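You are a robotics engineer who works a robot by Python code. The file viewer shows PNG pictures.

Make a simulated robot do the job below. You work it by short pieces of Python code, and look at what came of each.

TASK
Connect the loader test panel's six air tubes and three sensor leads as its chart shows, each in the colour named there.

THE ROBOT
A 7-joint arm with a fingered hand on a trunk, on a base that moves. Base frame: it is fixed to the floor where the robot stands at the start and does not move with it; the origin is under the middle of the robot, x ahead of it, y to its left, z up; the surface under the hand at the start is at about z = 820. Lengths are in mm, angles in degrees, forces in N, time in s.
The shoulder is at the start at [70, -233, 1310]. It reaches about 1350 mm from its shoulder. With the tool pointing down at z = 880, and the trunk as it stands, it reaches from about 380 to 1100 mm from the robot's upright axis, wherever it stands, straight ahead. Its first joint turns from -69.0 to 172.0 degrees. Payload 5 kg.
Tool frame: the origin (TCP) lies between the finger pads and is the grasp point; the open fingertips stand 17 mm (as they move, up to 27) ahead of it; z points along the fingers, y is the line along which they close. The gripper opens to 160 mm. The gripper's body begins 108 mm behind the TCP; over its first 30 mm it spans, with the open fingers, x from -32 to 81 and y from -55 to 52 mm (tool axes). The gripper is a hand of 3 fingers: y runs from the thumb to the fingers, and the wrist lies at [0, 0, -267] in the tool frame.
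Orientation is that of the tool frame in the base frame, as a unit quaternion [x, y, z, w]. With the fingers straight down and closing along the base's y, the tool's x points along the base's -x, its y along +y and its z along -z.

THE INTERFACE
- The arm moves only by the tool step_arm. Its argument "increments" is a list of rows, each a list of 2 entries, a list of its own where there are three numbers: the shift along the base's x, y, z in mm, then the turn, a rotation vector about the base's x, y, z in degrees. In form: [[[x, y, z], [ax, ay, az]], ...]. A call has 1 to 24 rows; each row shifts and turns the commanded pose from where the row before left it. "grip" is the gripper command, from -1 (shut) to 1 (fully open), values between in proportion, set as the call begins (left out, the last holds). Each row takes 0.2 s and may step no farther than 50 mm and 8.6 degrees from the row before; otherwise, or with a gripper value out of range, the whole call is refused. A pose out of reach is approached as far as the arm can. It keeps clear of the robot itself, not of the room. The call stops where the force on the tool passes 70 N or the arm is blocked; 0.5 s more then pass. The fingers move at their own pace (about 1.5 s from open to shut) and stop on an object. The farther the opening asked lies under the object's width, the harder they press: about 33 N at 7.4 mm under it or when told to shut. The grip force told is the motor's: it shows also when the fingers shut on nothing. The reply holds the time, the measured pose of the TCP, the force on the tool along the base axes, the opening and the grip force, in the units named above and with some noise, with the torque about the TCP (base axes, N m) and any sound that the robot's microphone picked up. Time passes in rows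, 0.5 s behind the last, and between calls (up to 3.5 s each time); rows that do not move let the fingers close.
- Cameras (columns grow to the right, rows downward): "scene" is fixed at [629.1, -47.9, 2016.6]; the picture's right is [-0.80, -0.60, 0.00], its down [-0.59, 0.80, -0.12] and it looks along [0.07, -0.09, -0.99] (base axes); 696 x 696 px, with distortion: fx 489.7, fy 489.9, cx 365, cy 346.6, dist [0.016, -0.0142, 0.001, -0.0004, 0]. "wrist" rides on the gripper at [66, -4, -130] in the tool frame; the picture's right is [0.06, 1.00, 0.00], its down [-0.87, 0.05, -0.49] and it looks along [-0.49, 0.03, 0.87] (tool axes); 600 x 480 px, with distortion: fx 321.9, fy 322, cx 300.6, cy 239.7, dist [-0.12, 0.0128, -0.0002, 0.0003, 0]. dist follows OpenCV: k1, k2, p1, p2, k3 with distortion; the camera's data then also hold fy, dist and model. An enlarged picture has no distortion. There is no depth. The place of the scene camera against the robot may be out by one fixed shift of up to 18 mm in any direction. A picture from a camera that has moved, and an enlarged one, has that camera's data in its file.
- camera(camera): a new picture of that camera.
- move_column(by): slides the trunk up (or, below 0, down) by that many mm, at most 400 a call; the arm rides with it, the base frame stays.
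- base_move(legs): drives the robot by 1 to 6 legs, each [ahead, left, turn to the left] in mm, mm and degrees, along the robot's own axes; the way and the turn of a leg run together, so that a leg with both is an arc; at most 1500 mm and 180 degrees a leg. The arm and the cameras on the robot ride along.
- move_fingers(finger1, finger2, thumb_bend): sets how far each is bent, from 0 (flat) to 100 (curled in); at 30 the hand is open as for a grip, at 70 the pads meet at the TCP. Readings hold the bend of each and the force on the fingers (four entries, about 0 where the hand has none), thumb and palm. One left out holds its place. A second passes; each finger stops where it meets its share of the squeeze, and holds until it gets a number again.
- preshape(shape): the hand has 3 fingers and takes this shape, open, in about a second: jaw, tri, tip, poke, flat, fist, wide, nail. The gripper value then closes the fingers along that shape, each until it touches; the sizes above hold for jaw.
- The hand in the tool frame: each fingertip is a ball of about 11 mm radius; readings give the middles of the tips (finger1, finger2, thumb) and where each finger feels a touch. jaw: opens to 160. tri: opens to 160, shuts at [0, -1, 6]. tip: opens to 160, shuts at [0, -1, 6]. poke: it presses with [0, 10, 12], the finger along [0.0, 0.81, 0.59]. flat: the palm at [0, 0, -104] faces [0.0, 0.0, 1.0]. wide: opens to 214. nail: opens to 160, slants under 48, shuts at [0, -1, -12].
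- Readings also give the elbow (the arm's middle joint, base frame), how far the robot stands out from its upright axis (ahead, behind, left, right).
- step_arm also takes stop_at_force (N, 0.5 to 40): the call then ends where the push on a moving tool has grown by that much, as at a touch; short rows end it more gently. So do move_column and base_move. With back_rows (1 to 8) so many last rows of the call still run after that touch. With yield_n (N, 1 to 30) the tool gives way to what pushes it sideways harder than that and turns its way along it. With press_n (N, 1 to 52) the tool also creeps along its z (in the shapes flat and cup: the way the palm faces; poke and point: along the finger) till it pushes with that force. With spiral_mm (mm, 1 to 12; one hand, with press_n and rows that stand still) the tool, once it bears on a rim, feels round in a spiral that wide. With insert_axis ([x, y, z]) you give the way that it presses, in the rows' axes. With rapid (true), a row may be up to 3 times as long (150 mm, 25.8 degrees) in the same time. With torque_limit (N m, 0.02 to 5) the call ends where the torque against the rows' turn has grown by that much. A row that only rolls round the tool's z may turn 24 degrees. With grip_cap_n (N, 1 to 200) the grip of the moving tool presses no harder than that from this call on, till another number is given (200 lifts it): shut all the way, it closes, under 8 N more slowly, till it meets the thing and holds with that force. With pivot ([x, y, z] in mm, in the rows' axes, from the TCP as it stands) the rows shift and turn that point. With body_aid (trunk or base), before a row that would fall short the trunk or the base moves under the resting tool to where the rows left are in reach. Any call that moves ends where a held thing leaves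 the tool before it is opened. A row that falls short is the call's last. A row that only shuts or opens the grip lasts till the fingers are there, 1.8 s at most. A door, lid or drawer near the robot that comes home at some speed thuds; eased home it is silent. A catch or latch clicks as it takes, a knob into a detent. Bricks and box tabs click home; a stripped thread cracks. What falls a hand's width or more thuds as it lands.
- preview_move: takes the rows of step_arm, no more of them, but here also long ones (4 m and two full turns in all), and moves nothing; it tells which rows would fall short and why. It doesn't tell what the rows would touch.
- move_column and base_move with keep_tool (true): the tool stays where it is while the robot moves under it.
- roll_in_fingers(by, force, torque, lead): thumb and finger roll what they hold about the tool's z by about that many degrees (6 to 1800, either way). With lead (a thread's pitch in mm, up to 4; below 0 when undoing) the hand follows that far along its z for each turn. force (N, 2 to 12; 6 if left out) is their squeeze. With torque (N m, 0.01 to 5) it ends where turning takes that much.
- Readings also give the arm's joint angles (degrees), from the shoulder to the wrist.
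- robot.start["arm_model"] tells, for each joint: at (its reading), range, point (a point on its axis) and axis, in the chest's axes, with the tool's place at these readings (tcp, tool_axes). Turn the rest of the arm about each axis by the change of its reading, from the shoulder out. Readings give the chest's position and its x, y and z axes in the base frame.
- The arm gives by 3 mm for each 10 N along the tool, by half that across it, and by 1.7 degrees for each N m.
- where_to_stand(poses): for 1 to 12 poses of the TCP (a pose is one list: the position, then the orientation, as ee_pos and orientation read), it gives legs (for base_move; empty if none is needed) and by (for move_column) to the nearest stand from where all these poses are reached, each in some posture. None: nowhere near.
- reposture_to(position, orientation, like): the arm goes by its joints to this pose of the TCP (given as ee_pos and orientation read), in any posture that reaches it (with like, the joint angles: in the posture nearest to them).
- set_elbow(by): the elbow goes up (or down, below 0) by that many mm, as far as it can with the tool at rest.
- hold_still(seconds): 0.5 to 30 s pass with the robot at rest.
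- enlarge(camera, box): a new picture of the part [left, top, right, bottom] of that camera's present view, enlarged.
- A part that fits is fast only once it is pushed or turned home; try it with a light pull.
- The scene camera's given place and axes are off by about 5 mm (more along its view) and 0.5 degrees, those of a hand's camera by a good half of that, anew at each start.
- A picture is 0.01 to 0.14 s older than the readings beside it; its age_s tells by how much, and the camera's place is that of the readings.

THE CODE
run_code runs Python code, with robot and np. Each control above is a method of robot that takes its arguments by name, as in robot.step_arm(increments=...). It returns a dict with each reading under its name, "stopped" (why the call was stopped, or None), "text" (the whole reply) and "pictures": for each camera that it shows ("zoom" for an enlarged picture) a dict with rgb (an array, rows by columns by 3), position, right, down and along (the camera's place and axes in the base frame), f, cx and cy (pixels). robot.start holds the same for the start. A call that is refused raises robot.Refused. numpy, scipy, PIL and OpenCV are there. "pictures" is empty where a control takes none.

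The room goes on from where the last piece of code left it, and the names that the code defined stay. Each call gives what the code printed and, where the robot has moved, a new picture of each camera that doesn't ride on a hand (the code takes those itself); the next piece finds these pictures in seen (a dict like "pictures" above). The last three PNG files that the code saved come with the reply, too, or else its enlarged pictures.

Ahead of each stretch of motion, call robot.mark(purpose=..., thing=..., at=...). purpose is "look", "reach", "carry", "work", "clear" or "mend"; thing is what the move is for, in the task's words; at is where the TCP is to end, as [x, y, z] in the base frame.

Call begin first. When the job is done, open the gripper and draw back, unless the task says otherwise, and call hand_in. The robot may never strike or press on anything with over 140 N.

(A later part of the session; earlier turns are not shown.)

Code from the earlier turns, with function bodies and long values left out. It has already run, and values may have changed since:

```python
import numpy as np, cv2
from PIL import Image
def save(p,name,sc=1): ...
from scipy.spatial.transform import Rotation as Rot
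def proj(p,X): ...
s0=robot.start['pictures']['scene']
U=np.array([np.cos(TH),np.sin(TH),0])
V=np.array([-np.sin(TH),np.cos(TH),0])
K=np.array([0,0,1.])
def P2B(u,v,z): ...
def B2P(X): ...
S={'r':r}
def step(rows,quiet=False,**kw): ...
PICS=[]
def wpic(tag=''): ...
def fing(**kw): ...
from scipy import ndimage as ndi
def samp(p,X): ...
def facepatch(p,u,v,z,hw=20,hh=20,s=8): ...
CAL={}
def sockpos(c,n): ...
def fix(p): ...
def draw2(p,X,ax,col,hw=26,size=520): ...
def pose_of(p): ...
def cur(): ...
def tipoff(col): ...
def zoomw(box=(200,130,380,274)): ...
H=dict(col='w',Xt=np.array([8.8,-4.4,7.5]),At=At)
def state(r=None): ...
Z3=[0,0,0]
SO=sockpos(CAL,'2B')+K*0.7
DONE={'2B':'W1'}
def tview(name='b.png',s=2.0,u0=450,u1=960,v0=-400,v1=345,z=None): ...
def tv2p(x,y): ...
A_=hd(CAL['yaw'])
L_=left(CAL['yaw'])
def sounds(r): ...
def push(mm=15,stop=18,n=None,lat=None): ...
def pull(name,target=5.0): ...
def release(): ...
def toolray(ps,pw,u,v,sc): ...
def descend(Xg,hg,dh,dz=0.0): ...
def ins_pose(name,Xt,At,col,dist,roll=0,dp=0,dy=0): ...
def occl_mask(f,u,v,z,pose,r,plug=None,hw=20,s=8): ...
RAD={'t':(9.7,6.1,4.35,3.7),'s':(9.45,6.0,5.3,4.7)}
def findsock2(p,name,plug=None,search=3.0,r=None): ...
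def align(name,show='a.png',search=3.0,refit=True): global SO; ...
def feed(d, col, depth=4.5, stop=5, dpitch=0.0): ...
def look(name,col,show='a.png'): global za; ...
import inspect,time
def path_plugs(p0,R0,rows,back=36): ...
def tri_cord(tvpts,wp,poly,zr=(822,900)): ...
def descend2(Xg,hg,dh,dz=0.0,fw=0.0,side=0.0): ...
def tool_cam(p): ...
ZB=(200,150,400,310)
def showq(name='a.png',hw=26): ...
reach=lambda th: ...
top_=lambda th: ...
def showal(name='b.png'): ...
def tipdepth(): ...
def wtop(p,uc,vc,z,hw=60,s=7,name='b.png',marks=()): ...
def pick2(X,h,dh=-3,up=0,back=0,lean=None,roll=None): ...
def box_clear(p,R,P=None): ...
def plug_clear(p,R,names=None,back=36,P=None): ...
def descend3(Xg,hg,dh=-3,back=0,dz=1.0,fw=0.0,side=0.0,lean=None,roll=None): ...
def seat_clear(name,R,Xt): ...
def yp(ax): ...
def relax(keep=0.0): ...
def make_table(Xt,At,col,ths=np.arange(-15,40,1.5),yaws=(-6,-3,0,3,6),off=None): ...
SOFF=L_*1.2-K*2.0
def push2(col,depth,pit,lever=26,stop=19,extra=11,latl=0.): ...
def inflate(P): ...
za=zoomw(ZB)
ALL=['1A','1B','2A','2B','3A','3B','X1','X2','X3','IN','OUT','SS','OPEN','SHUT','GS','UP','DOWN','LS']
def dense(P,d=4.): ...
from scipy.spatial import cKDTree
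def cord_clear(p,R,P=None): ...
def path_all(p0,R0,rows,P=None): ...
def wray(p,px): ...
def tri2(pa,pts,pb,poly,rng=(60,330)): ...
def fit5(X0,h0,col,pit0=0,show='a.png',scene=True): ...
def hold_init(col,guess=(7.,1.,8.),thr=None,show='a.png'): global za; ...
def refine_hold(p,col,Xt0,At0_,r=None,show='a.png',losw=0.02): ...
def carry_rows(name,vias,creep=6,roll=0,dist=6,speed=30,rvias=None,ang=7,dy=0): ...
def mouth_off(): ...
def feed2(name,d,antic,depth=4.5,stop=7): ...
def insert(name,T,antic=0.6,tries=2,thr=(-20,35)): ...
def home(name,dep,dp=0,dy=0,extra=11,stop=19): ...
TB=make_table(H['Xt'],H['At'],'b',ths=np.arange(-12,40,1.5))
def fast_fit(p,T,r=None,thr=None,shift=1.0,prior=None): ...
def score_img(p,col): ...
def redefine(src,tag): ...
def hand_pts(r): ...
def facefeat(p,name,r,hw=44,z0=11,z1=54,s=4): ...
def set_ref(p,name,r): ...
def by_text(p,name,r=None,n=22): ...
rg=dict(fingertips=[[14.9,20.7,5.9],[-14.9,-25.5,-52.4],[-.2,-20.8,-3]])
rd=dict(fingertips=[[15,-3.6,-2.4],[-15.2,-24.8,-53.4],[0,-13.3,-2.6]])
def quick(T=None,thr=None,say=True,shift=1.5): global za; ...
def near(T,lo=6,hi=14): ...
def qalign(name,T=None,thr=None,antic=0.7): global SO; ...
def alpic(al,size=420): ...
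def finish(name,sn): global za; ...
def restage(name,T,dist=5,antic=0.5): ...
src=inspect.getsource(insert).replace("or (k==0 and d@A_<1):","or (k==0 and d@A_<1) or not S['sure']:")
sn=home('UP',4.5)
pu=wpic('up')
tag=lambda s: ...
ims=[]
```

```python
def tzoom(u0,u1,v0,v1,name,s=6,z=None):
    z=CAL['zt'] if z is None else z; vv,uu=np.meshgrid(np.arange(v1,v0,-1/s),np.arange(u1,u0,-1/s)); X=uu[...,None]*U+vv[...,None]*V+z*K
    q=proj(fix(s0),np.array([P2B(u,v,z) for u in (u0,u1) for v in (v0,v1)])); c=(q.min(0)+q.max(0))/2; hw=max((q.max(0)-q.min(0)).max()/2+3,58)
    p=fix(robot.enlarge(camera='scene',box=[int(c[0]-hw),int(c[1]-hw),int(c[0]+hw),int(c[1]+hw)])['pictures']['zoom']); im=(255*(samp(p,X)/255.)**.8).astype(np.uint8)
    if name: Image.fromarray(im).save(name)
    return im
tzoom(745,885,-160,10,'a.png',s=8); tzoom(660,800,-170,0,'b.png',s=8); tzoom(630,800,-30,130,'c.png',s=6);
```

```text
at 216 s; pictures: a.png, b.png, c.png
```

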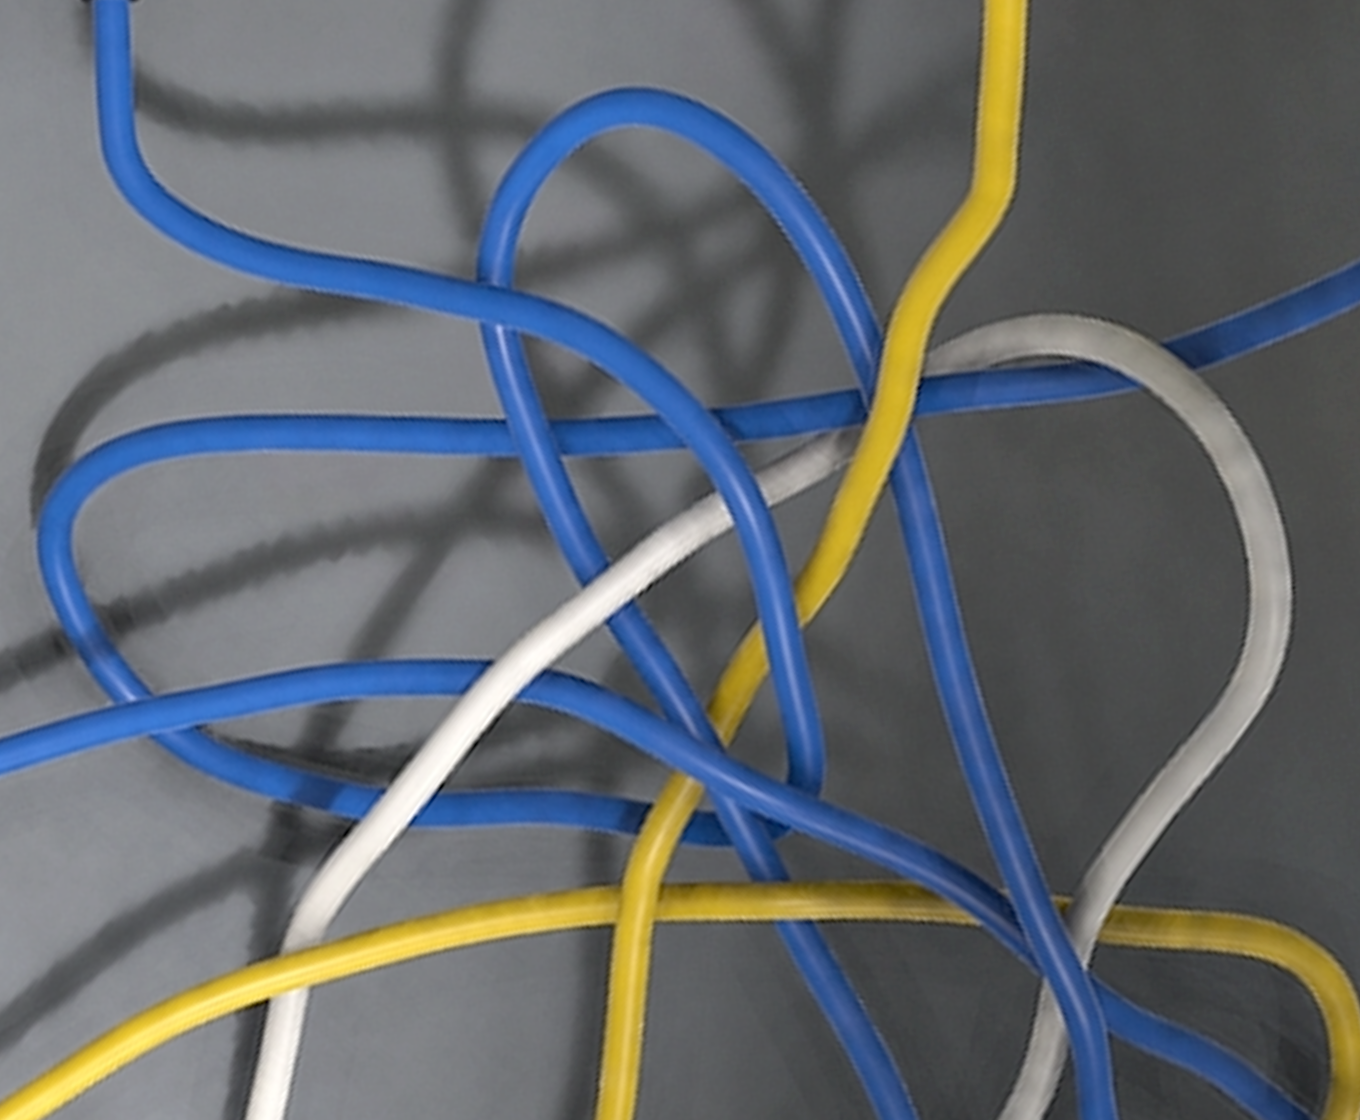

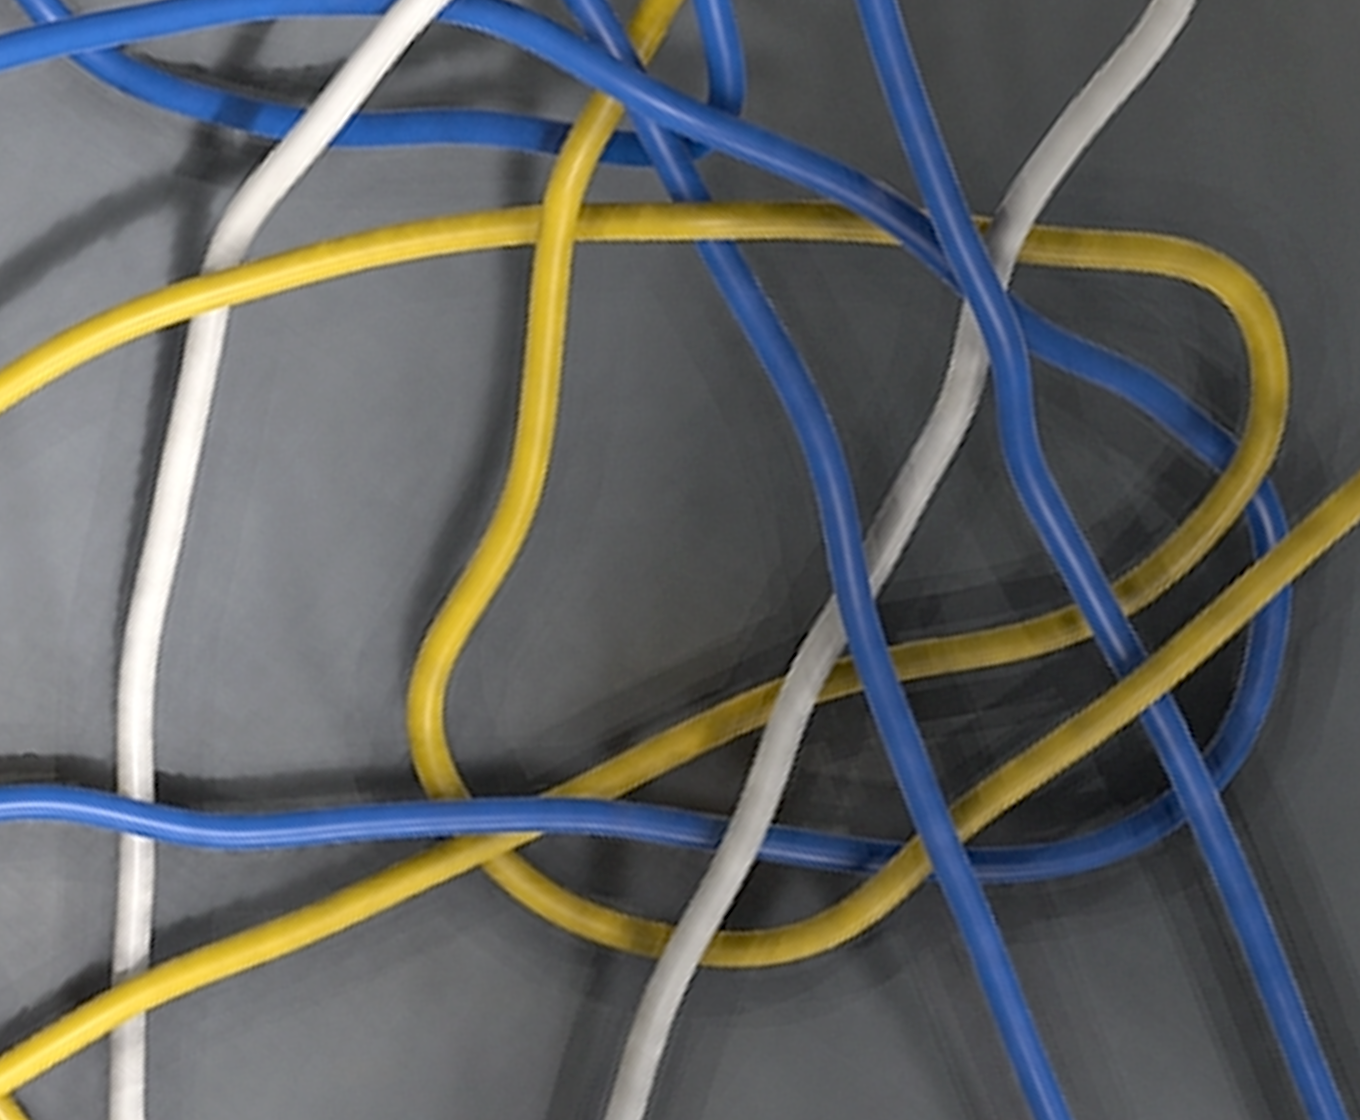

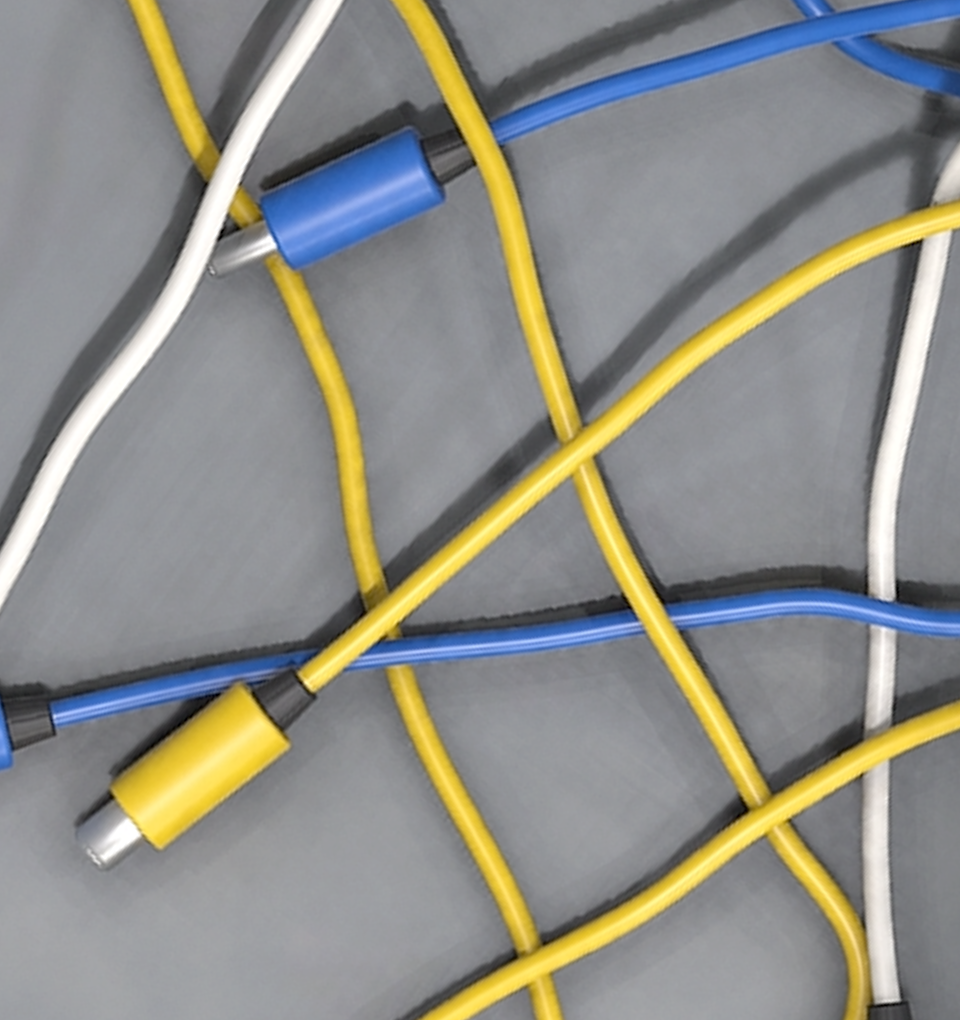

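```python
TR={'Y3':[(928,68),(922,140),(918,200),(900,235),(885,280),(865,310),(845,340),(830,370),(826,420),(818,455),(798,492),(805,520),(835,548),(880,557),(920,538),(950,512),(1000,468),(1100,390),(1165,290),(1195,215),(1207,148)],
'B3':[(697,148),(700,185),(725,212),(775,222),(815,232),(850,260),(868,300),(873,340),(862,360),(830,357),(780,352),(740,348),(705,325),(685,290),(695,265),(730,258),(800,258),(850,254),(900,248),(960,240),(1010,222),(1060,188),(1110,150),(1138,70)],
'B2':[(992,688),(965,620),(945,560),(925,520),(905,470),(892,420),(868,378),(848,335),(825,305),(803,262),(794,215),(808,183),(832,176),(860,195),(885,235),(900,280),(915,335),(935,385),(945,430),(965,470),(990,515),(1010,560),(1025,605),(1047,650)],
'W3':[(728,655),(724,590),(724,520),(730,450),(742,400),(748,375),(775,340),(810,303),(850,275),(885,258),(910,240),(935,232),(965,243),(985,275),(986,315),(965,345),(944,380),(925,430),(900,470),(880,510),(858,570),(838,625),(800,695),(770,748)],
'Y2':[(532,548),(570,512),(622,468),(680,425),(735,397),(790,380),(850,375),(910,377),(950,382),(990,385),(1008,410),(1000,445),(975,470),(930,482),(880,497),(830,522),(770,553),(720,575),(680,598),(610,640),(550,680),(497,714)],
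'B1':[(585,372),(620,355),(680,335),(740,322),(790,320),(830,338),(870,352),(905,372),(935,395),(970,415),(998,435),(1008,470),(998,505),(970,530),(930,538),(880,531),(830,525),(770,525),(700,521),(640,530),(560,540),(500,550),(448,558)],
'Y1':[(498,178),(520,235),(550,300),(580,350),(598,385),(608,430),(625,475),(650,530),(685,592),(712,635),(715,665),(700,695),(668,705),(635,695),(612,650),(595,610),(570,560),(558,510),(548,470),(535,435),(510,395),(490,360),(462,295),(422,216)],
'W1':[(595,148),(588,205),(565,270),(545,310),(510,370),(495,410),(460,460),(425,520),(400,580),(385,625),(360,660),(325,673),(285,660),(258,625),(235,580),(205,540),(180,490),(150,420),(125,355),(110,290),(106,170)],
'W2':[(167,835),(180,740),(190,640),(198,540),(203,450),(203,370),(215,315),(245,294),(280,297),(302,330),(298,380),(283,440),(277,500),(260,560),(247,630),(235,700),(222,770),(210,842)]}
def resamp(P,h):
    s=np.r_[0,np.cumsum(np.linalg.norm(np.diff(P,axis=0),axis=1))]; n=max(3,int(round(s[-1]/h))+1); q=np.linspace(0,s[-1],n); return np.stack([np.interp(q,s,P[:,k]) for k in range(P.shape[1])],1)
def crossings(C):
    out=[]; ks=list(C)
    for a in range(len(ks)):
        for b in range(a,len(ks)):
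            P,Q=C[ks[a]][:,:2],C[ks[b]][:,:2]; d=np.diff(P,axis=0)[:,None]; e=np.diff(Q,axis=0)[None]; w=Q[None,:-1]-P[:-1,None]
            cr=lambda x,y:x[...,0]*y[...,1]-x[...,1]*y[...,0]; den=cr(d,e); den=np.where(np.abs(den)<1e-9,1e-9,den); s=cr(w,e)/den; t=cr(w,d)/den
            for i,j in zip(*np.where((s>=0)&(s<1)&(t>=0)&(t<1))):
                if a!=b or j>i+2: out.append((ks[a],i+s[i,j],ks[b],j+t[i,j],P[i]+s[i,j]*d[i,0]))
    return out
C2={k:resamp(np.array([(960-y/2,345-x/2) for x,y in v]),2.) for k,v in TR.items()}
CR=crossings(C2)
for k in C2:
    L_k=sorted([(c[1],c[2],n) for n,c in enumerate(CR) if c[0]==k]+[(c[3],c[0],n) for n,c in enumerate(CR) if c[2]==k]); print(k,len(C2[k])*2,' '.join(f'{b}#{n}' for _,b,n in L_k))
im=tzoom(620,890,-180,130,None,s=4.5).copy()
for n,c in enumerate(CR): cv2.putText(im,str(n),(int((130-c[4][1])*4.5)+5,int((890-c[4][0])*4.5)-5),0,.5,(255,0,0),1); cv2.circle(im,(int((130-c[4][1])*4.5),int((890-c[4][0])*4.5)),2,(255,0,0),-1)
Image.fromarray(im).save('a.png'); tzoom(620,720,190,290,'b.png',s=6);
```

```text
W2#3424 W2#3425 W2#3426 W2#3427 W2#3428 W2#3429 W2#3430 W2#3414 W2#3431 W2#3433 W2#3434 W2#3415 W2#3432 W2#3435 W2#3436 W2#3437 W2#3438 W2#3416 W2#3442 W2#3439 W2#3440 W2#3441 W2#3443 W2#3447 W2#3417 W2#3444 W2#3445 W2#3446 W2#3448 W2#3418 W2#3452 W2#3449 W2#3450 W2#3432 W2#3424 W2#3451 W2#3453 W2#3454 W2#3455 W2#3460 W2#3461 W2#3458 W2#3456 W2#3457 W2#3459 W2#3462 W2#3429 W2#3439 W2#3444 W2#3419 W2#3449 W2#3433 W2#3430 W2#3440 W2#3445 W2#3420 W2#3456 W2#3450 W2#3434 W2#3431 W2#3441 W2#3446 W2#3421 W2#3457 W2#3463 W2#3464 W2#3451 W2#3435 W2#3425 W2#3447 W2#3442 W2#3422 W2#3458 W2#3452 W2#3443 W2#3448 W2#3423 W2#3459 W2#3465 W2#3466 W2#3453 W2#3436 W2#3426 W2#3460 W2#3461 W2#3462 W2#3465 W2#3463 W2#3454 W2#3437 W2#3427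 W2#3466 W2#3464 W2#3455 W2#3438 W2#3428 W2#3471 W2#3467 W2#3468 W2#3469 W2#3472 W2#3473 W2#3470 W2#3474 W2#3475 W2#3477 W2#3476 W2#3478 W2#3482 W2#3479 W2#3480 W2#3483 W2#3484 W2#3481 W2#3486 W2#3485 W2#3488 W2#3487 W2#3489 W1#3365 W2#3492 W2#3467 W2#3490 W2#3494 W2#3493 W2#3491 W2#3495 W2#3496 W2#3497 W2#3498 W2#3499 W2#3501 W2#3479 W2#3500 W2#3468 W2#3503 W2#3502 W2#3504 W2#3505 W2#3507 W2#3506 W2#3508 W2#3509 W2#3480 W2#3490 W2#3469 W2#3510 W2#3511 W2#3513 W2#3512 W2#3514 W2#3515 W2#3516 W2#3517 W2#3518 W2#3500 W2#3519 W2#3520 W2#3481 W2#3491 W2#3521 W2#3522 W2#3470 W2#3523 W2#3501 W2#3509 W2#3524 W2#3482 W2#3492 W2#3525 W2#3526 W2#3471 W2#3528 W2#3527 W2#3529 W2#3530 W2#3531 W2#3517 W2#3532 W2#3533 W2#3502 W2#3510 W2#3534 W2#3483 W2#3493 W2#3472 W2#3524 W2#3535 W2#3518 W2#3536 W2#3537 W2#3503 W2#3511 W2#3538 W2#3494 W2#3484 W2#3473 W2#3530 W2#3539 W2#3540 W2#3525 W2#3541 W2#3504 W2#3512 W2#3519 W2#3495 W2#3485 W2#3474 W2#3526 W2#3531 W2#3535 W2#3542 W2#3543 W2#3513 W2#3505 W2#3520 W2#3486 W2#3496 W2#3475 W2#3539 W2#3544 W2#3527 W2#3532 W2#3536 W2#3514 W2#3506 W2#3521 W2#3497 W2#3487 W2#3476 W2#3540 W2#3542 W2#3528 W2#3533 W2#3537 W2#3507 W2#3515 W2#3488 W2#3522 W2#3498 W2#3477 W2#3544 W2#3529 W2#3541 W2#3543 W2#3534 W2#3538 W2#3516 W2#3508 W2#3489 W2#3499 W2#3523 W2#3478 W2#3545 W2#3546 W2#3547 W2#3548 W2#3549 W2#3550 W2#3551 W2#3552 W2#3553 W2#3554 W2#3555 W2#3556 W2#3557 W2#3558 W2#3559 W2#3560 W2#3561 W2#3562 W2#3563 W2#3564 W2#3565 W2#3566 W2#3567 W2#3568 W2#3569 W2#3570 W2#3571 W2#3572 W2#3573 W2#3574 W2#3575 W2#3576 W2#3577 W2#3578 W2#3579 W2#3580 W2#3581 W2#3582 W2#3583 W2#3584 W2#3585 W2#3586 W2#3587 W2#3588 W2#3589 W2#3545 W2#3590 W2#3591 W2#3592 W2#3593 W2#3594 W2#3595 W2#3596 W2#3597 W2#3598 W2#3599 W2#3600 W2#3601 W2#3602 W2#3546 W2#3561 W2#3603 W2#3604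 W2#3605 W2#3606 W2#3607 W2#3608 W2#3609 W2#3610 W2#3611 W2#3612 W2#3613 W2#3614 W2#3547 W2#3562 W2#3576 W2#3615 W2#3616 W2#3617 W2#3618 W2#3619 W2#3620 W2#3621 W2#3622 W2#3623 W2#3624 W2#3625 W2#3548 W2#3563 W2#3577 W2#3590 W2#3626 W2#3627 W2#3628 W2#3629 W2#3630 W2#3631 W2#3632 W2#3633 W2#3634 W2#3635 W2#3549 W2#3564 W2#3578 W2#3591 W2#3603 W2#3636 W2#3637 W2#3638 W2#3639 W2#3640 W2#3641 W2#3642 W2#3643 W2#3644 W2#3550 W2#3565 W2#3579 W2#3592 W2#3604 W2#3615 W2#3645 W2#3646 W2#3647 W2#3648 W2#3649 W2#3650 W2#3651 W2#3652 W2#3551 W2#3566 W2#3580 W2#3593 W2#3605 W2#3616 W2#3626 W2#3653 W2#3654 W2#3655 W2#3656 W2#3657 W2#3658 W2#3659 W2#3552 W2#3567 W2#3581 W2#3594 W2#3606 W2#3617 W2#3627 W2#3636 W2#3660 W2#3661 W2#3662 W2#3663 W2#3664 W2#3665 W2#3553 W2#3568 W2#3582 W2#3595 W2#3607 W2#3618 W2#3628 W2#3637 W2#3645 W2#3666 W2#3667 W2#3668 W2#3669 W2#3670 W2#3554 W2#3569 W2#3583 W2#3596 W2#3608 W2#3619 W2#3629 W2#3638 W2#3646 W2#3653 W2#3671 W2#3672 W2#3673 W2#3674 W2#3555 W2#3570 W2#3584 W2#3597 W2#3609 W2#3620 W2#3630 W2#3639 W2#3647 W2#3654 W2#3660 W2#3675 W2#3676 W2#3677 W2#3556 W2#3571 W2#3585 W2#3598 W2#3610 W2#3621 W2#3631 W2#3640 W2#3648 W2#3655 W2#3661 W2#3666 W2#3678 W2#3679 W2#3557 W2#3572 W2#3586 W2#3599 W2#3611 W2#3622 W2#3632 W2#3641 W2#3649 W2#3656 W2#3662 W2#3667 W2#3671 W2#3680 W2#3558 W2#3573 W2#3587 W2#3600 W2#3612 W2#3623 W2#3633 W2#3642 W2#3650 W2#3657 W2#3663 W2#3668 W2#3672 W2#3675 W2#3559 W2#3574 W2#3588 W2#3601 W2#3613 W2#3624 W2#3634 W2#3643 W2#3651 W2#3658 W2#3664 W2#3669 W2#3673 W2#3676 W2#3678 W2#3560 W2#3575 W2#3589 W2#3602 W2#3614 W2#3625 W2#3635 W2#3644 W2#3652 W2#3659 W2#3665 W2#3670 W2#3674 W2#3677 W2#3679 W2#3680 W2#3681 W2#3682 W2#3683 W2#3684 W2#3685 W2#3686 W2#3687 W2#3681 W2#3688 W2#3689 W2#3690 W2#3691 W2#3685 W2#3688 W2#3682 W2#3686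 W2#3689 W2#3683 W2#3691 W2#3687 W2#3690 W2#3684 W2#3692 W2#3692 W2#3693 W2#3694 W2#3694 W2#3693 W2#3695 W2#3696 W2#3697 W2#3695 W2#3696 W2#3697 W2#3698 W2#3699 W2#3700 W2#3701 W2#3703 W2#3704 W2#3702 W2#3706 W2#3707 W2#3705 W2#3710 W2#3709 W2#3698 W2#3700 W2#3708 W2#3712 W2#3713 W2#3711 W2#3714 W2#3715 W2#3702 W2#3705 W2#3711 W2#3708 W2#3701 W2#3699 W2#3703 W2#3706 W2#3712 W2#3714 W2#3709 W2#3707 W2#3704 W2#3713 W2#3715 W2#3710 W2#3716 W2#3717 W2#3718 W2#3719 W2#3720 W2#3721 W2#3722 W2#3723 W2#3724 W2#3725 W2#3726 W2#3727 W2#3728 W2#3729 W2#3730 W2#3731 W2#3732 W2#3733 W2#3734 W2#3735 W2#3736 W2#3737 W2#3738 W2#3739 W2#3740 W2#3741 W2#3742 W2#3743 W2#3744 W2#3745 W2#3716 W2#3746 W2#3747 W2#3748 W2#3749 W2#3750 W2#3751 W2#3752 W2#3753 W2#3717 W2#3727 W2#3754 W2#3755 W2#3756 W2#3757 W2#3758 W2#3759 W2#3760 W2#3718 W2#3728 W2#3737 W2#3761 W2#3762 W2#3763 W2#3764 W2#3765 W2#3766 W2#3719 W2#3729 W2#3738 W2#3746 W2#3767 W2#3768 W2#3769 W2#3770 W2#3771 W2#3720 W2#3730 W2#3739 W2#3747 W2#3754 W2#3772 W2#3773 W2#3774 W2#3775 W2#3721 W2#3731 W2#3740 W2#3748 W2#3755 W2#3761 W2#3776 W2#3777 W2#3778 W2#3722 W2#3732 W2#3741 W2#3749 W2#3756 W2#3762 W2#3767 W2#3779 W2#3780 W2#3723 W2#3733 W2#3742 W2#3750 W2#3757 W2#3763 W2#3768 W2#3772 W2#3781 W2#3724 W2#3734 W2#3743 W2#3751 W2#3758 W2#3764 W2#3769 W2#3773 W2#3776 W2#3725 W2#3735 W2#3744 W2#3752 W2#3759 W2#3765 W2#3770 W2#3774 W2#3777 W2#3779 W2#3726 W2#3736 W2#3745 W2#3753 W2#3760 W2#3766 W2#3771 W2#3775 W2#3778 W2#3780 W2#3781 W2#3783 W2#3784 W2#3782 W2#3785 W2#3786 W2#3787 W2#3788 W2#3786 W2#3787 W2#3788 W2#3789 W2#3782 W2#3790 W2#3783 W2#3791 W2#3792 W2#3793 W2#3794 W2#3795 W2#3793 W2#3794 W2#3795 W2#3791 W2#3784 W2#3789 W2#3792 W2#3785 W2#3790 W2#3796 W2#3797 W2#3799 W2#3798 W2#3801 W2#3800 W2#3803 W2#3796 W2#3802 W2#3805 W2#3804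 W2#3806 W2#3797 W2#3807 W2#3808 W2#3802 W2#3809 W2#3810 W2#3798 W2#3806 W2#3803 W2#3811 W2#3812 W2#3799 W2#3811 W2#3809 W2#3807 W2#3804 W2#3800 W2#3812 W2#3810 W2#3808 W2#3805 W2#3801 W2#3813 W2#3813 W2#3814 W2#3815 W2#3817 W2#3816 W2#3818 W2#3818 W2#3814 W2#3820 W2#3819 W2#3822 W2#3821 W2#3815 W2#3823 W1#3364 W2#3823 W2#3821 W2#3819 W2#3816 W2#3822 W2#3820 W2#3817 W2#3824 W2#3825 W2#3826 W2#3828 W2#3827 W2#3829 W2#3830 W2#3824 W2#3831 W2#3832 W2#3833 W2#3834 W2#3835 W2#3825 W2#3837 W2#3836 W2#3839 W2#3838 W2#3840 W2#3831 W2#3841 W2#3842 W2#3826 W2#3832 W2#3843 W2#3844 W2#3836 W2#3827 W2#3840 W2#3833 W2#3845 W2#3846 W2#3837 W2#3828 W2#3843 W2#3845 W2#3834 W2#3841 W2#3838 W2#3829 W2#3835 W2#3844 W2#3846 W2#3842 W2#3839 W2#3830 W2#3847 W2#3848 W2#3849 W2#3850 W2#3851 W2#3852 W2#3850 W2#3851 W2#3852 W2#3853 W2#3847 W2#3854 W2#3855 W2#3855 W2#3853 W2#3856 W2#3848 W2#3857 W2#3857 W2#3856 W2#3854 W2#3849 W2#3865 W2#3858 W2#3859 W2#3861 W2#3860 W2#3862 W2#3867 W2#3868 W2#3869 W2#3863 W2#3864 W2#3866 W2#3870 W2#3871 W2#3872 W2#3873 W2#3874 W2#3878 W2#3879 W2#3880 W2#3858 W2#3875 W2#3876 W2#3877 W2#3881 W2#3885 W2#3886 W2#3887 W2#3859 W2#3882 W2#3883 W2#3884 W2#3891 W2#3892 W2#3893 W2#3860 W2#3888 W2#3889 W2#3890 W2#3873 W2#3896 W2#3897 W2#3898 W2#3861 W2#3894 W2#3895 W2#3874 W2#3881 W2#3901 W2#3902 W2#3903 W2#3862 W2#3899 W2#3900 W2#3875 W2#3882 W2#3888 W2#3906 W2#3907 W2#3908 W2#3863 W2#3904 W2#3870 W2#3905 W2#3909 W2#3911 W2#3912 W2#3913 W2#3910 W2#3876 W2#3889 W2#3899 W2#3894 W2#3883 W2#3864 W2#3904 W2#3914 W2#3871 W2#3865 W2#3909 W2#3915 W2#3916 W2#3917 W2#3877 W2#3890 W2#3895 W2#3900 W2#3884 W2#3866 W2#3910 W2#3914 W2#3905 W2#3872 W2#3878 W2#3885 W2#3891 W2#3896 W2#3901 W2#3915 W2#3867 W2#3911 W2#3906 W2#3879 W2#3886 W2#3892 W2#3897 W2#3902 W2#3916 W2#3868 W2#3912 W2#3907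 W2#3880 W2#3887 W2#3893 W2#3898 W2#3903 W2#3917 W2#3869 W2#3913 W2#3908
at 216 s; pictures: a.png, b.png
```

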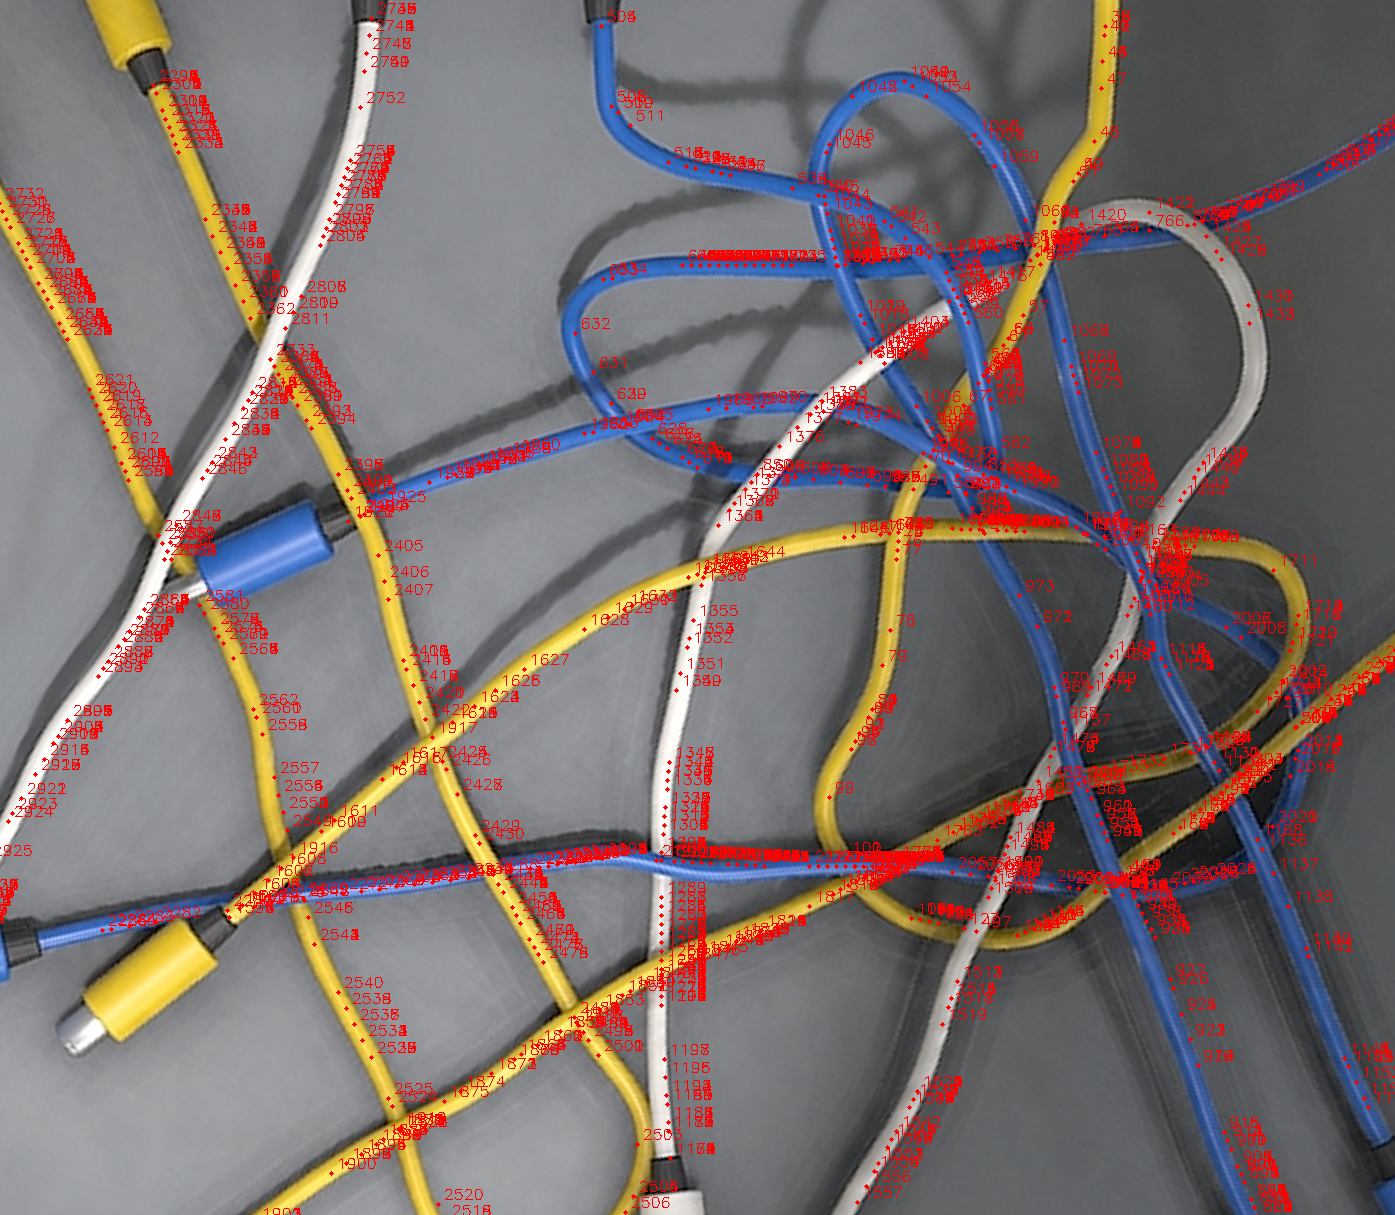

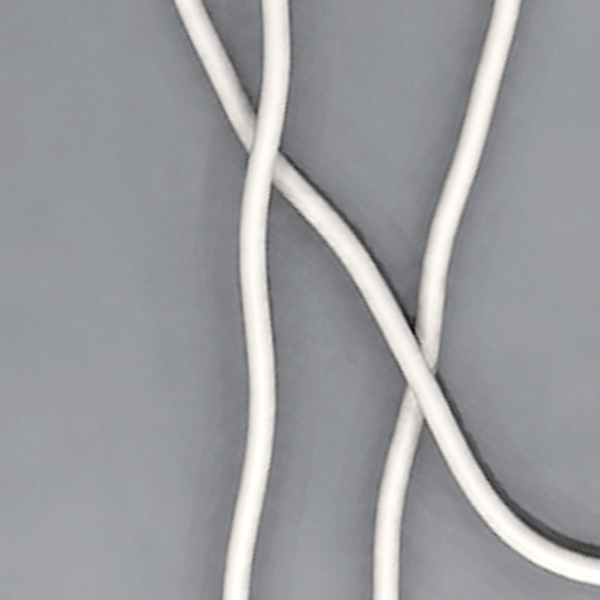

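```python
def crossings(C):
    out=[]; ks=list(C)
    for a in range(len(ks)):
        for b in range(a,len(ks)):
            P,Q=C[ks[a]][:,:2],C[ks[b]][:,:2]; d=np.diff(P,axis=0)[:,None]; e=np.diff(Q,axis=0)[None]; w=Q[None,:-1]-P[:-1,None]
            cr=lambda x,y:x[...,0]*y[...,1]-x[...,1]*y[...,0]; den=cr(d,e); ok=np.abs(den)>1e-3; den=np.where(ok,den,1); s=cr(w,e)/den; t=cr(w,d)/den
            for i,j in zip(*np.where(ok&(s>=0)&(s<1)&(t>=0)&(t<1))):
                if a!=b or j>i+2: out.append((ks[a],i+s[i,j],ks[b],j+t[i,j],P[i]+s[i,j]*d[i,0]))
    return out
CR=crossings(C2); assert len(CR)<150
for k in C2:
    L_k=sorted([(c[1],c[2],n) for n,c in enumerate(CR) if c[0]==k]+[(c[3],c[0],n) for n,c in enumerate(CR) if c[2]==k]); print(k,len(C2[k])*2,' '.join(f'{b}#{n}' for _,b,n in L_k))
im=tzoom(620,890,-180,130,None,s=4.5).copy()
for n,c in enumerate(CR): cv2.putText(im,str(n),(int((130-c[4][1])*4.5)+9,int((890-c[4][0])*4.5)-9),0,.5,(255,0,0),1)
Image.fromarray(im).save('a.png')
```

```text
Y3 560 B3#0 W3#7 B2#3 B3#1 B2#4 B1#11 B3#2 Y2#9 B1#12 Y2#10 W3#8 B1#13 B2#5 B2#6 B1#14
B3 540 B2#16 B3#15 W3#20 Y3#1 B1#24 B2#17 Y3#2 W3#21 B1#25 B2#18 B3#15 B2#19 Y3#0 W3#22 W3#23
B2 554 B1#34 Y3#5 Y2#30 W3#26 Y2#31 B3#17 B1#35 Y3#4 W3#27 B3#18 B3#16 B3#19 W3#28 Y3#3 Y2#32 B1#36 W3#29 Y2#33 Y3#6 B1#37
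W3 560 Y2#38 B1#42 Y2#39 B3#21 B1#43 B2#27 B3#20 B2#28 Y3#7 B3#22 B3#23 Y2#40 B1#44 B2#29 B2#26 Y2#41 B1#45 Y3#8
Y2 580 B1#46 Y1#50 Y1#51 W3#39 Y3#9 B2#31 B1#47 B2#32 W3#40 B1#48 B2#33 B2#30 W3#41 B1#49 Y3#10 W3#38 Y1#52 Y1#53
B1 546 Y1#54 B3#25 W3#43 Y3#11 B2#35 B3#24 Y2#47 B2#36 W3#44 Y2#48 Y3#14 B2#37 B2#34 Y3#13 W3#45 Y2#49 Y3#12 W3#42 Y1#55 Y1#56 Y2#46
Y1 584 W1#57 B1#54 Y2#51 B1#55 Y2#52 Y2#53 B1#56 Y2#50 W1#58
W1 592 Y1#57 Y1#58 W2#59 W2#60
W2 580 W1#60 W1#59
at 216 s; pictures: a.png
```

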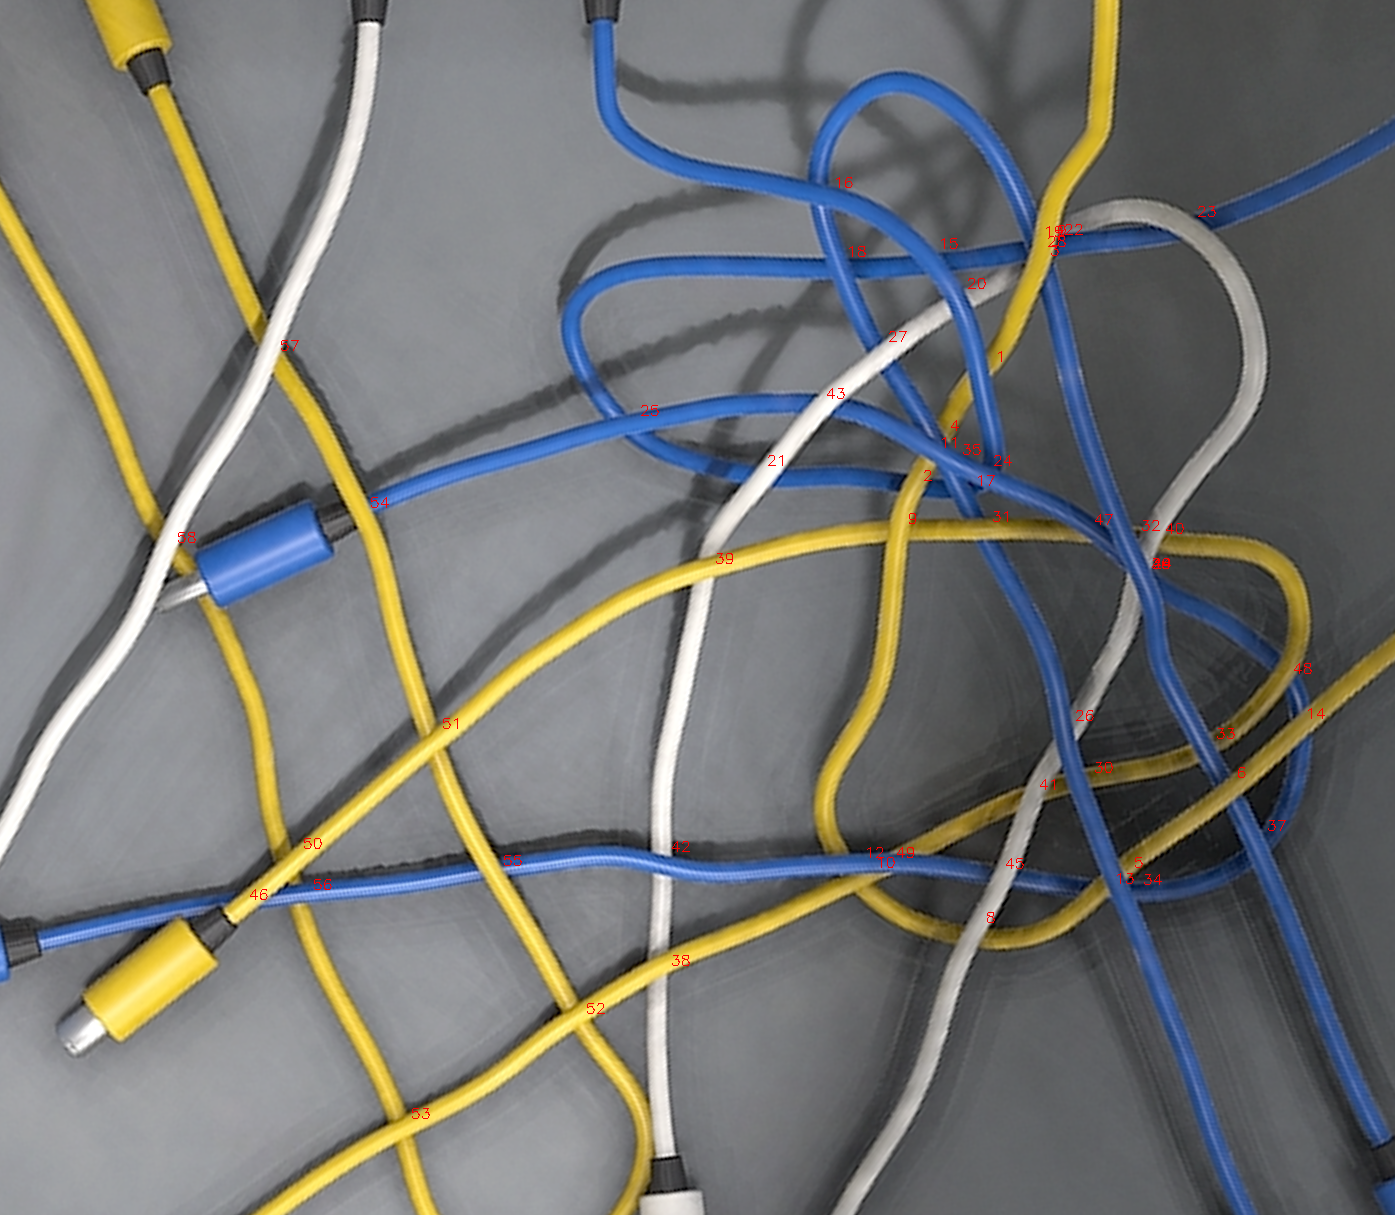

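```python
TOP='Y3 B3 Y3 Y3 B2 B2 Y3 Y3 W3 Y3 Y2 B1 B1 Y3 Y3 B3 B3 B2 B2 B2 B3 W3 B3 W3 B1 B1 B2 W3 B2 B2 B2 Y2 B2 B2 B2 B1 B2 B2 Y2 Y2 W3 W3 B1 W3 W3 W3 Y2 B1 Y2 B1 Y2 Y2 Y2 Y2 Y1 Y1 B1 W1 W1 W1 W2'.split()
def weave3d(C2,CR,TOP):
    Z={k:np.zeros(len(v)) for k,v in C2.items()}
    for it in range(1500):
        for k in Z: Z[k]=ndi.gaussian_filter1d(Z[k],.6,mode='nearest')*.9995
        for (a,i,b,j,_),tp in zip(CR,TOP):
            i=int(round(i)); j=int(round(j))
            if tp!=a: a,i,b,j=b,j,a,i
            e=12-(Z[a][i]-Z[b][j])
            if e>0: Z[a][max(i-2,0):i+3]+=e/2; Z[b][max(j-2,0):j+3]-=e/2
    return {k:np.c_[C2[k],Z[k]+880] for k in C2}
W0=weave3d(C2,CR,TOP); print(len(TOP),len(CR),min(v[:,2].min() for v in W0.values()),max(v[:,2].max() for v in W0.values()))
SK={n:B2P(sockpos(CAL,n)) for n in ALL}; end_=lambda n:np.array([861.,SK[n][1],SK[n][2]])
def anchored():
    W={k:v.copy() for k,v in W0.items()}; sh=np.array([-12,12,0.])
    for k in W: W[k]+=sh
    y=W['Y3']; i=np.argmax(y[:,0]<836); j=len(y)-np.argmax(y[::-1,0]<830); W['Y3']=np.vstack([end_('GS'),[845,-76,1010],y[i:j],end_('X3')])
    b=W['B3']; i=np.argmax(b[:,0]<845); j=np.argmax(b[:,1]<-135); W['B3']=np.vstack([end_('3A'),b[i:j],[838,-134,930],[840,-134,1160],[861,-164,1160],end_('UP')])
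    w=W['W1']; W['W1']=np.vstack([end_('2B'),w[np.argmax(w[:,0]<845):]])
    return W
def build(plan,W=None,z0=945):
    W={k:v.copy() for k,v in (W or anchored()).items()}
    for n,(k,e,s) in enumerate(plan):
        P=W[k] if e else W[k][::-1]; a=P[-1]; z=z0+14*n; t=end_(s); pts=[[a[0],a[1],z]]
        if a[0]>770: pts.append([765,a[1],z])
        pts+=[[765,t[1],z],[850,t[1],z],[850,t[1],t[2]],t]; P=np.vstack([P,pts]); W[k]=P if e else P[::-1]
    return W
def tighten(W,steps=3600,D=10.,h=5.,adapt=True):
    ks=list(W); C=[resamp(W[k],h) for k in ks]; Vv=[np.zeros_like(c) for c in C]; w=np.ones(len(ks)); hist=[]
    for it in range(steps//20):
        Ls=np.array([np.linalg.norm(np.diff(c,axis=0),axis=1).sum() for c in C]); hist.append(Ls)
        if adapt and it>steps//20*.45: w=np.clip(w*np.exp(np.clip((Ls-np.sort(Ls)[-3:].mean())/900,-.05,.05)),.12,1.); w/=w.max()
        for n in range(len(C)):
            both=np.c_[C[n],Vv[n]]; s=np.r_[0,np.cumsum(np.linalg.norm(np.diff(C[n],axis=0),axis=1))]; q=np.linspace(0,s[-1],int(s[-1]/h)+2); both=np.stack([np.interp(q,s,both[:,k]) for k in range(6)],1); C[n],Vv[n]=both[:,:3],both[:,3:]
        ln=[len(c) for c in C]; X=np.vstack(C); Vl=np.vstack(Vv); cid=np.repeat(np.arange(len(C)),ln); en=np.cumsum(ln); fx=np.r_[en-1,en-ln]; T_=w[cid[:-1]]*(cid[1:]==cid[:-1]); N=len(X); dt=.4
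        for k in range(20):
            if k%4==0:
                pr=cKDTree(X).query_pairs(D+4,output_type='ndarray'); pr=pr[(cid[pr[:,0]]!=cid[pr[:,1]])|(np.abs(pr[:,0]-pr[:,1])>5)]; i,j=pr.T
            e=np.diff(X,axis=0); l=np.sqrt((e*e).sum(1))+1e-6; f=e*(T_*(.6+.4*l/h)/l)[:,None]; F=np.zeros((N,3)); F[:-1]+=f; F[1:]-=f
            d=X[i]-X[j]; l=np.sqrt((d*d).sum(1))+1e-6; g=d*(np.maximum(D-l,0)*1.0/l)[:,None]
            for c in range(3): F[:,c]+=np.bincount(i,g[:,c],N)-np.bincount(j,g[:,c],N)
            F[:,0]-=np.maximum(X[:,0]-866,0); Vl=Vl*.97+F*dt; Vl[fx]=0; sp=np.sqrt((Vl*Vl).sum(1))*dt; Vl*=np.minimum(1,.6/(sp+1e-9))[:,None]; X=X+Vl*dt
        C=np.split(X,en[:-1]); Vv=np.split(Vl,en[:-1])
    return dict(zip(ks,C)),dict(zip(ks,(np.mean(hist[-8:],0)+30).round().astype(int).tolist())),dict(zip(ks,w.round(2).tolist())),np.array(hist)
def drawW(W,name=None,s=2.2):
    im=np.full((int(330*s),int(680*s),3),110,np.uint8); col={'Y':(240,200,0),'B':(40,100,230),'W':(255,255,255)}; seg=[]
    for k,P in W.items(): seg+=[((a[2]+b[2])/2,k,a,b) for a,b in zip(P[:-1],P[1:])]
    px=lambda a:(int((340-a[1])*s),int((885-a[0])*s))
    for z,k,a,b in sorted(seg,key=lambda x:x[0]): f={'1':1,'2':.75,'3':.55}[k[1]]; cv2.line(im,px(a),px(b),tuple(int(c*f) for c in col[k[0]]),6)
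    if name: Image.fromarray(im).save(name)
    return im
plan0=[('Y1',0,'X1'),('Y2',1,'X2'),('W3',1,'3B'),('Y1',1,'SS'),('B2',0,'1A'),('W2',1,'1B'),('B1',1,'2A'),('W3',0,'DOWN'),('Y2',0,'LS'),('B1',0,'IN'),('W1',1,'OUT'),('B2',1,'OPEN'),('W2',0,'SHUT')]
t1=time.time(); Wt,Ls,ws,hist=tighten(build(plan0)); print(round(time.time()-t1,1),Ls,ws); print(hist[::20].max(1).round()); drawW(Wt,'a.png');
```

```text
61 61 862.3911964680137 895.3557911325937
2.8 {'Y3': 439, 'B3': 353, 'B2': 441, 'W3': 464, 'Y2': 466, 'B1': 466, 'Y1': 468, 'W1': 343, 'W2': 288} {'Y3': 0.13, 'B3': 0.12, 'B2': 1.0, 'W3': 1.0, 'Y2': 0.5, 'B1': 0.65, 'Y1': 0.2, 'W1': 0.12, 'W2': 0.12}
[1997.  981.  699.  680.  676.  490.  471.  450.  446.]
at 216 s; pictures: a.png
```

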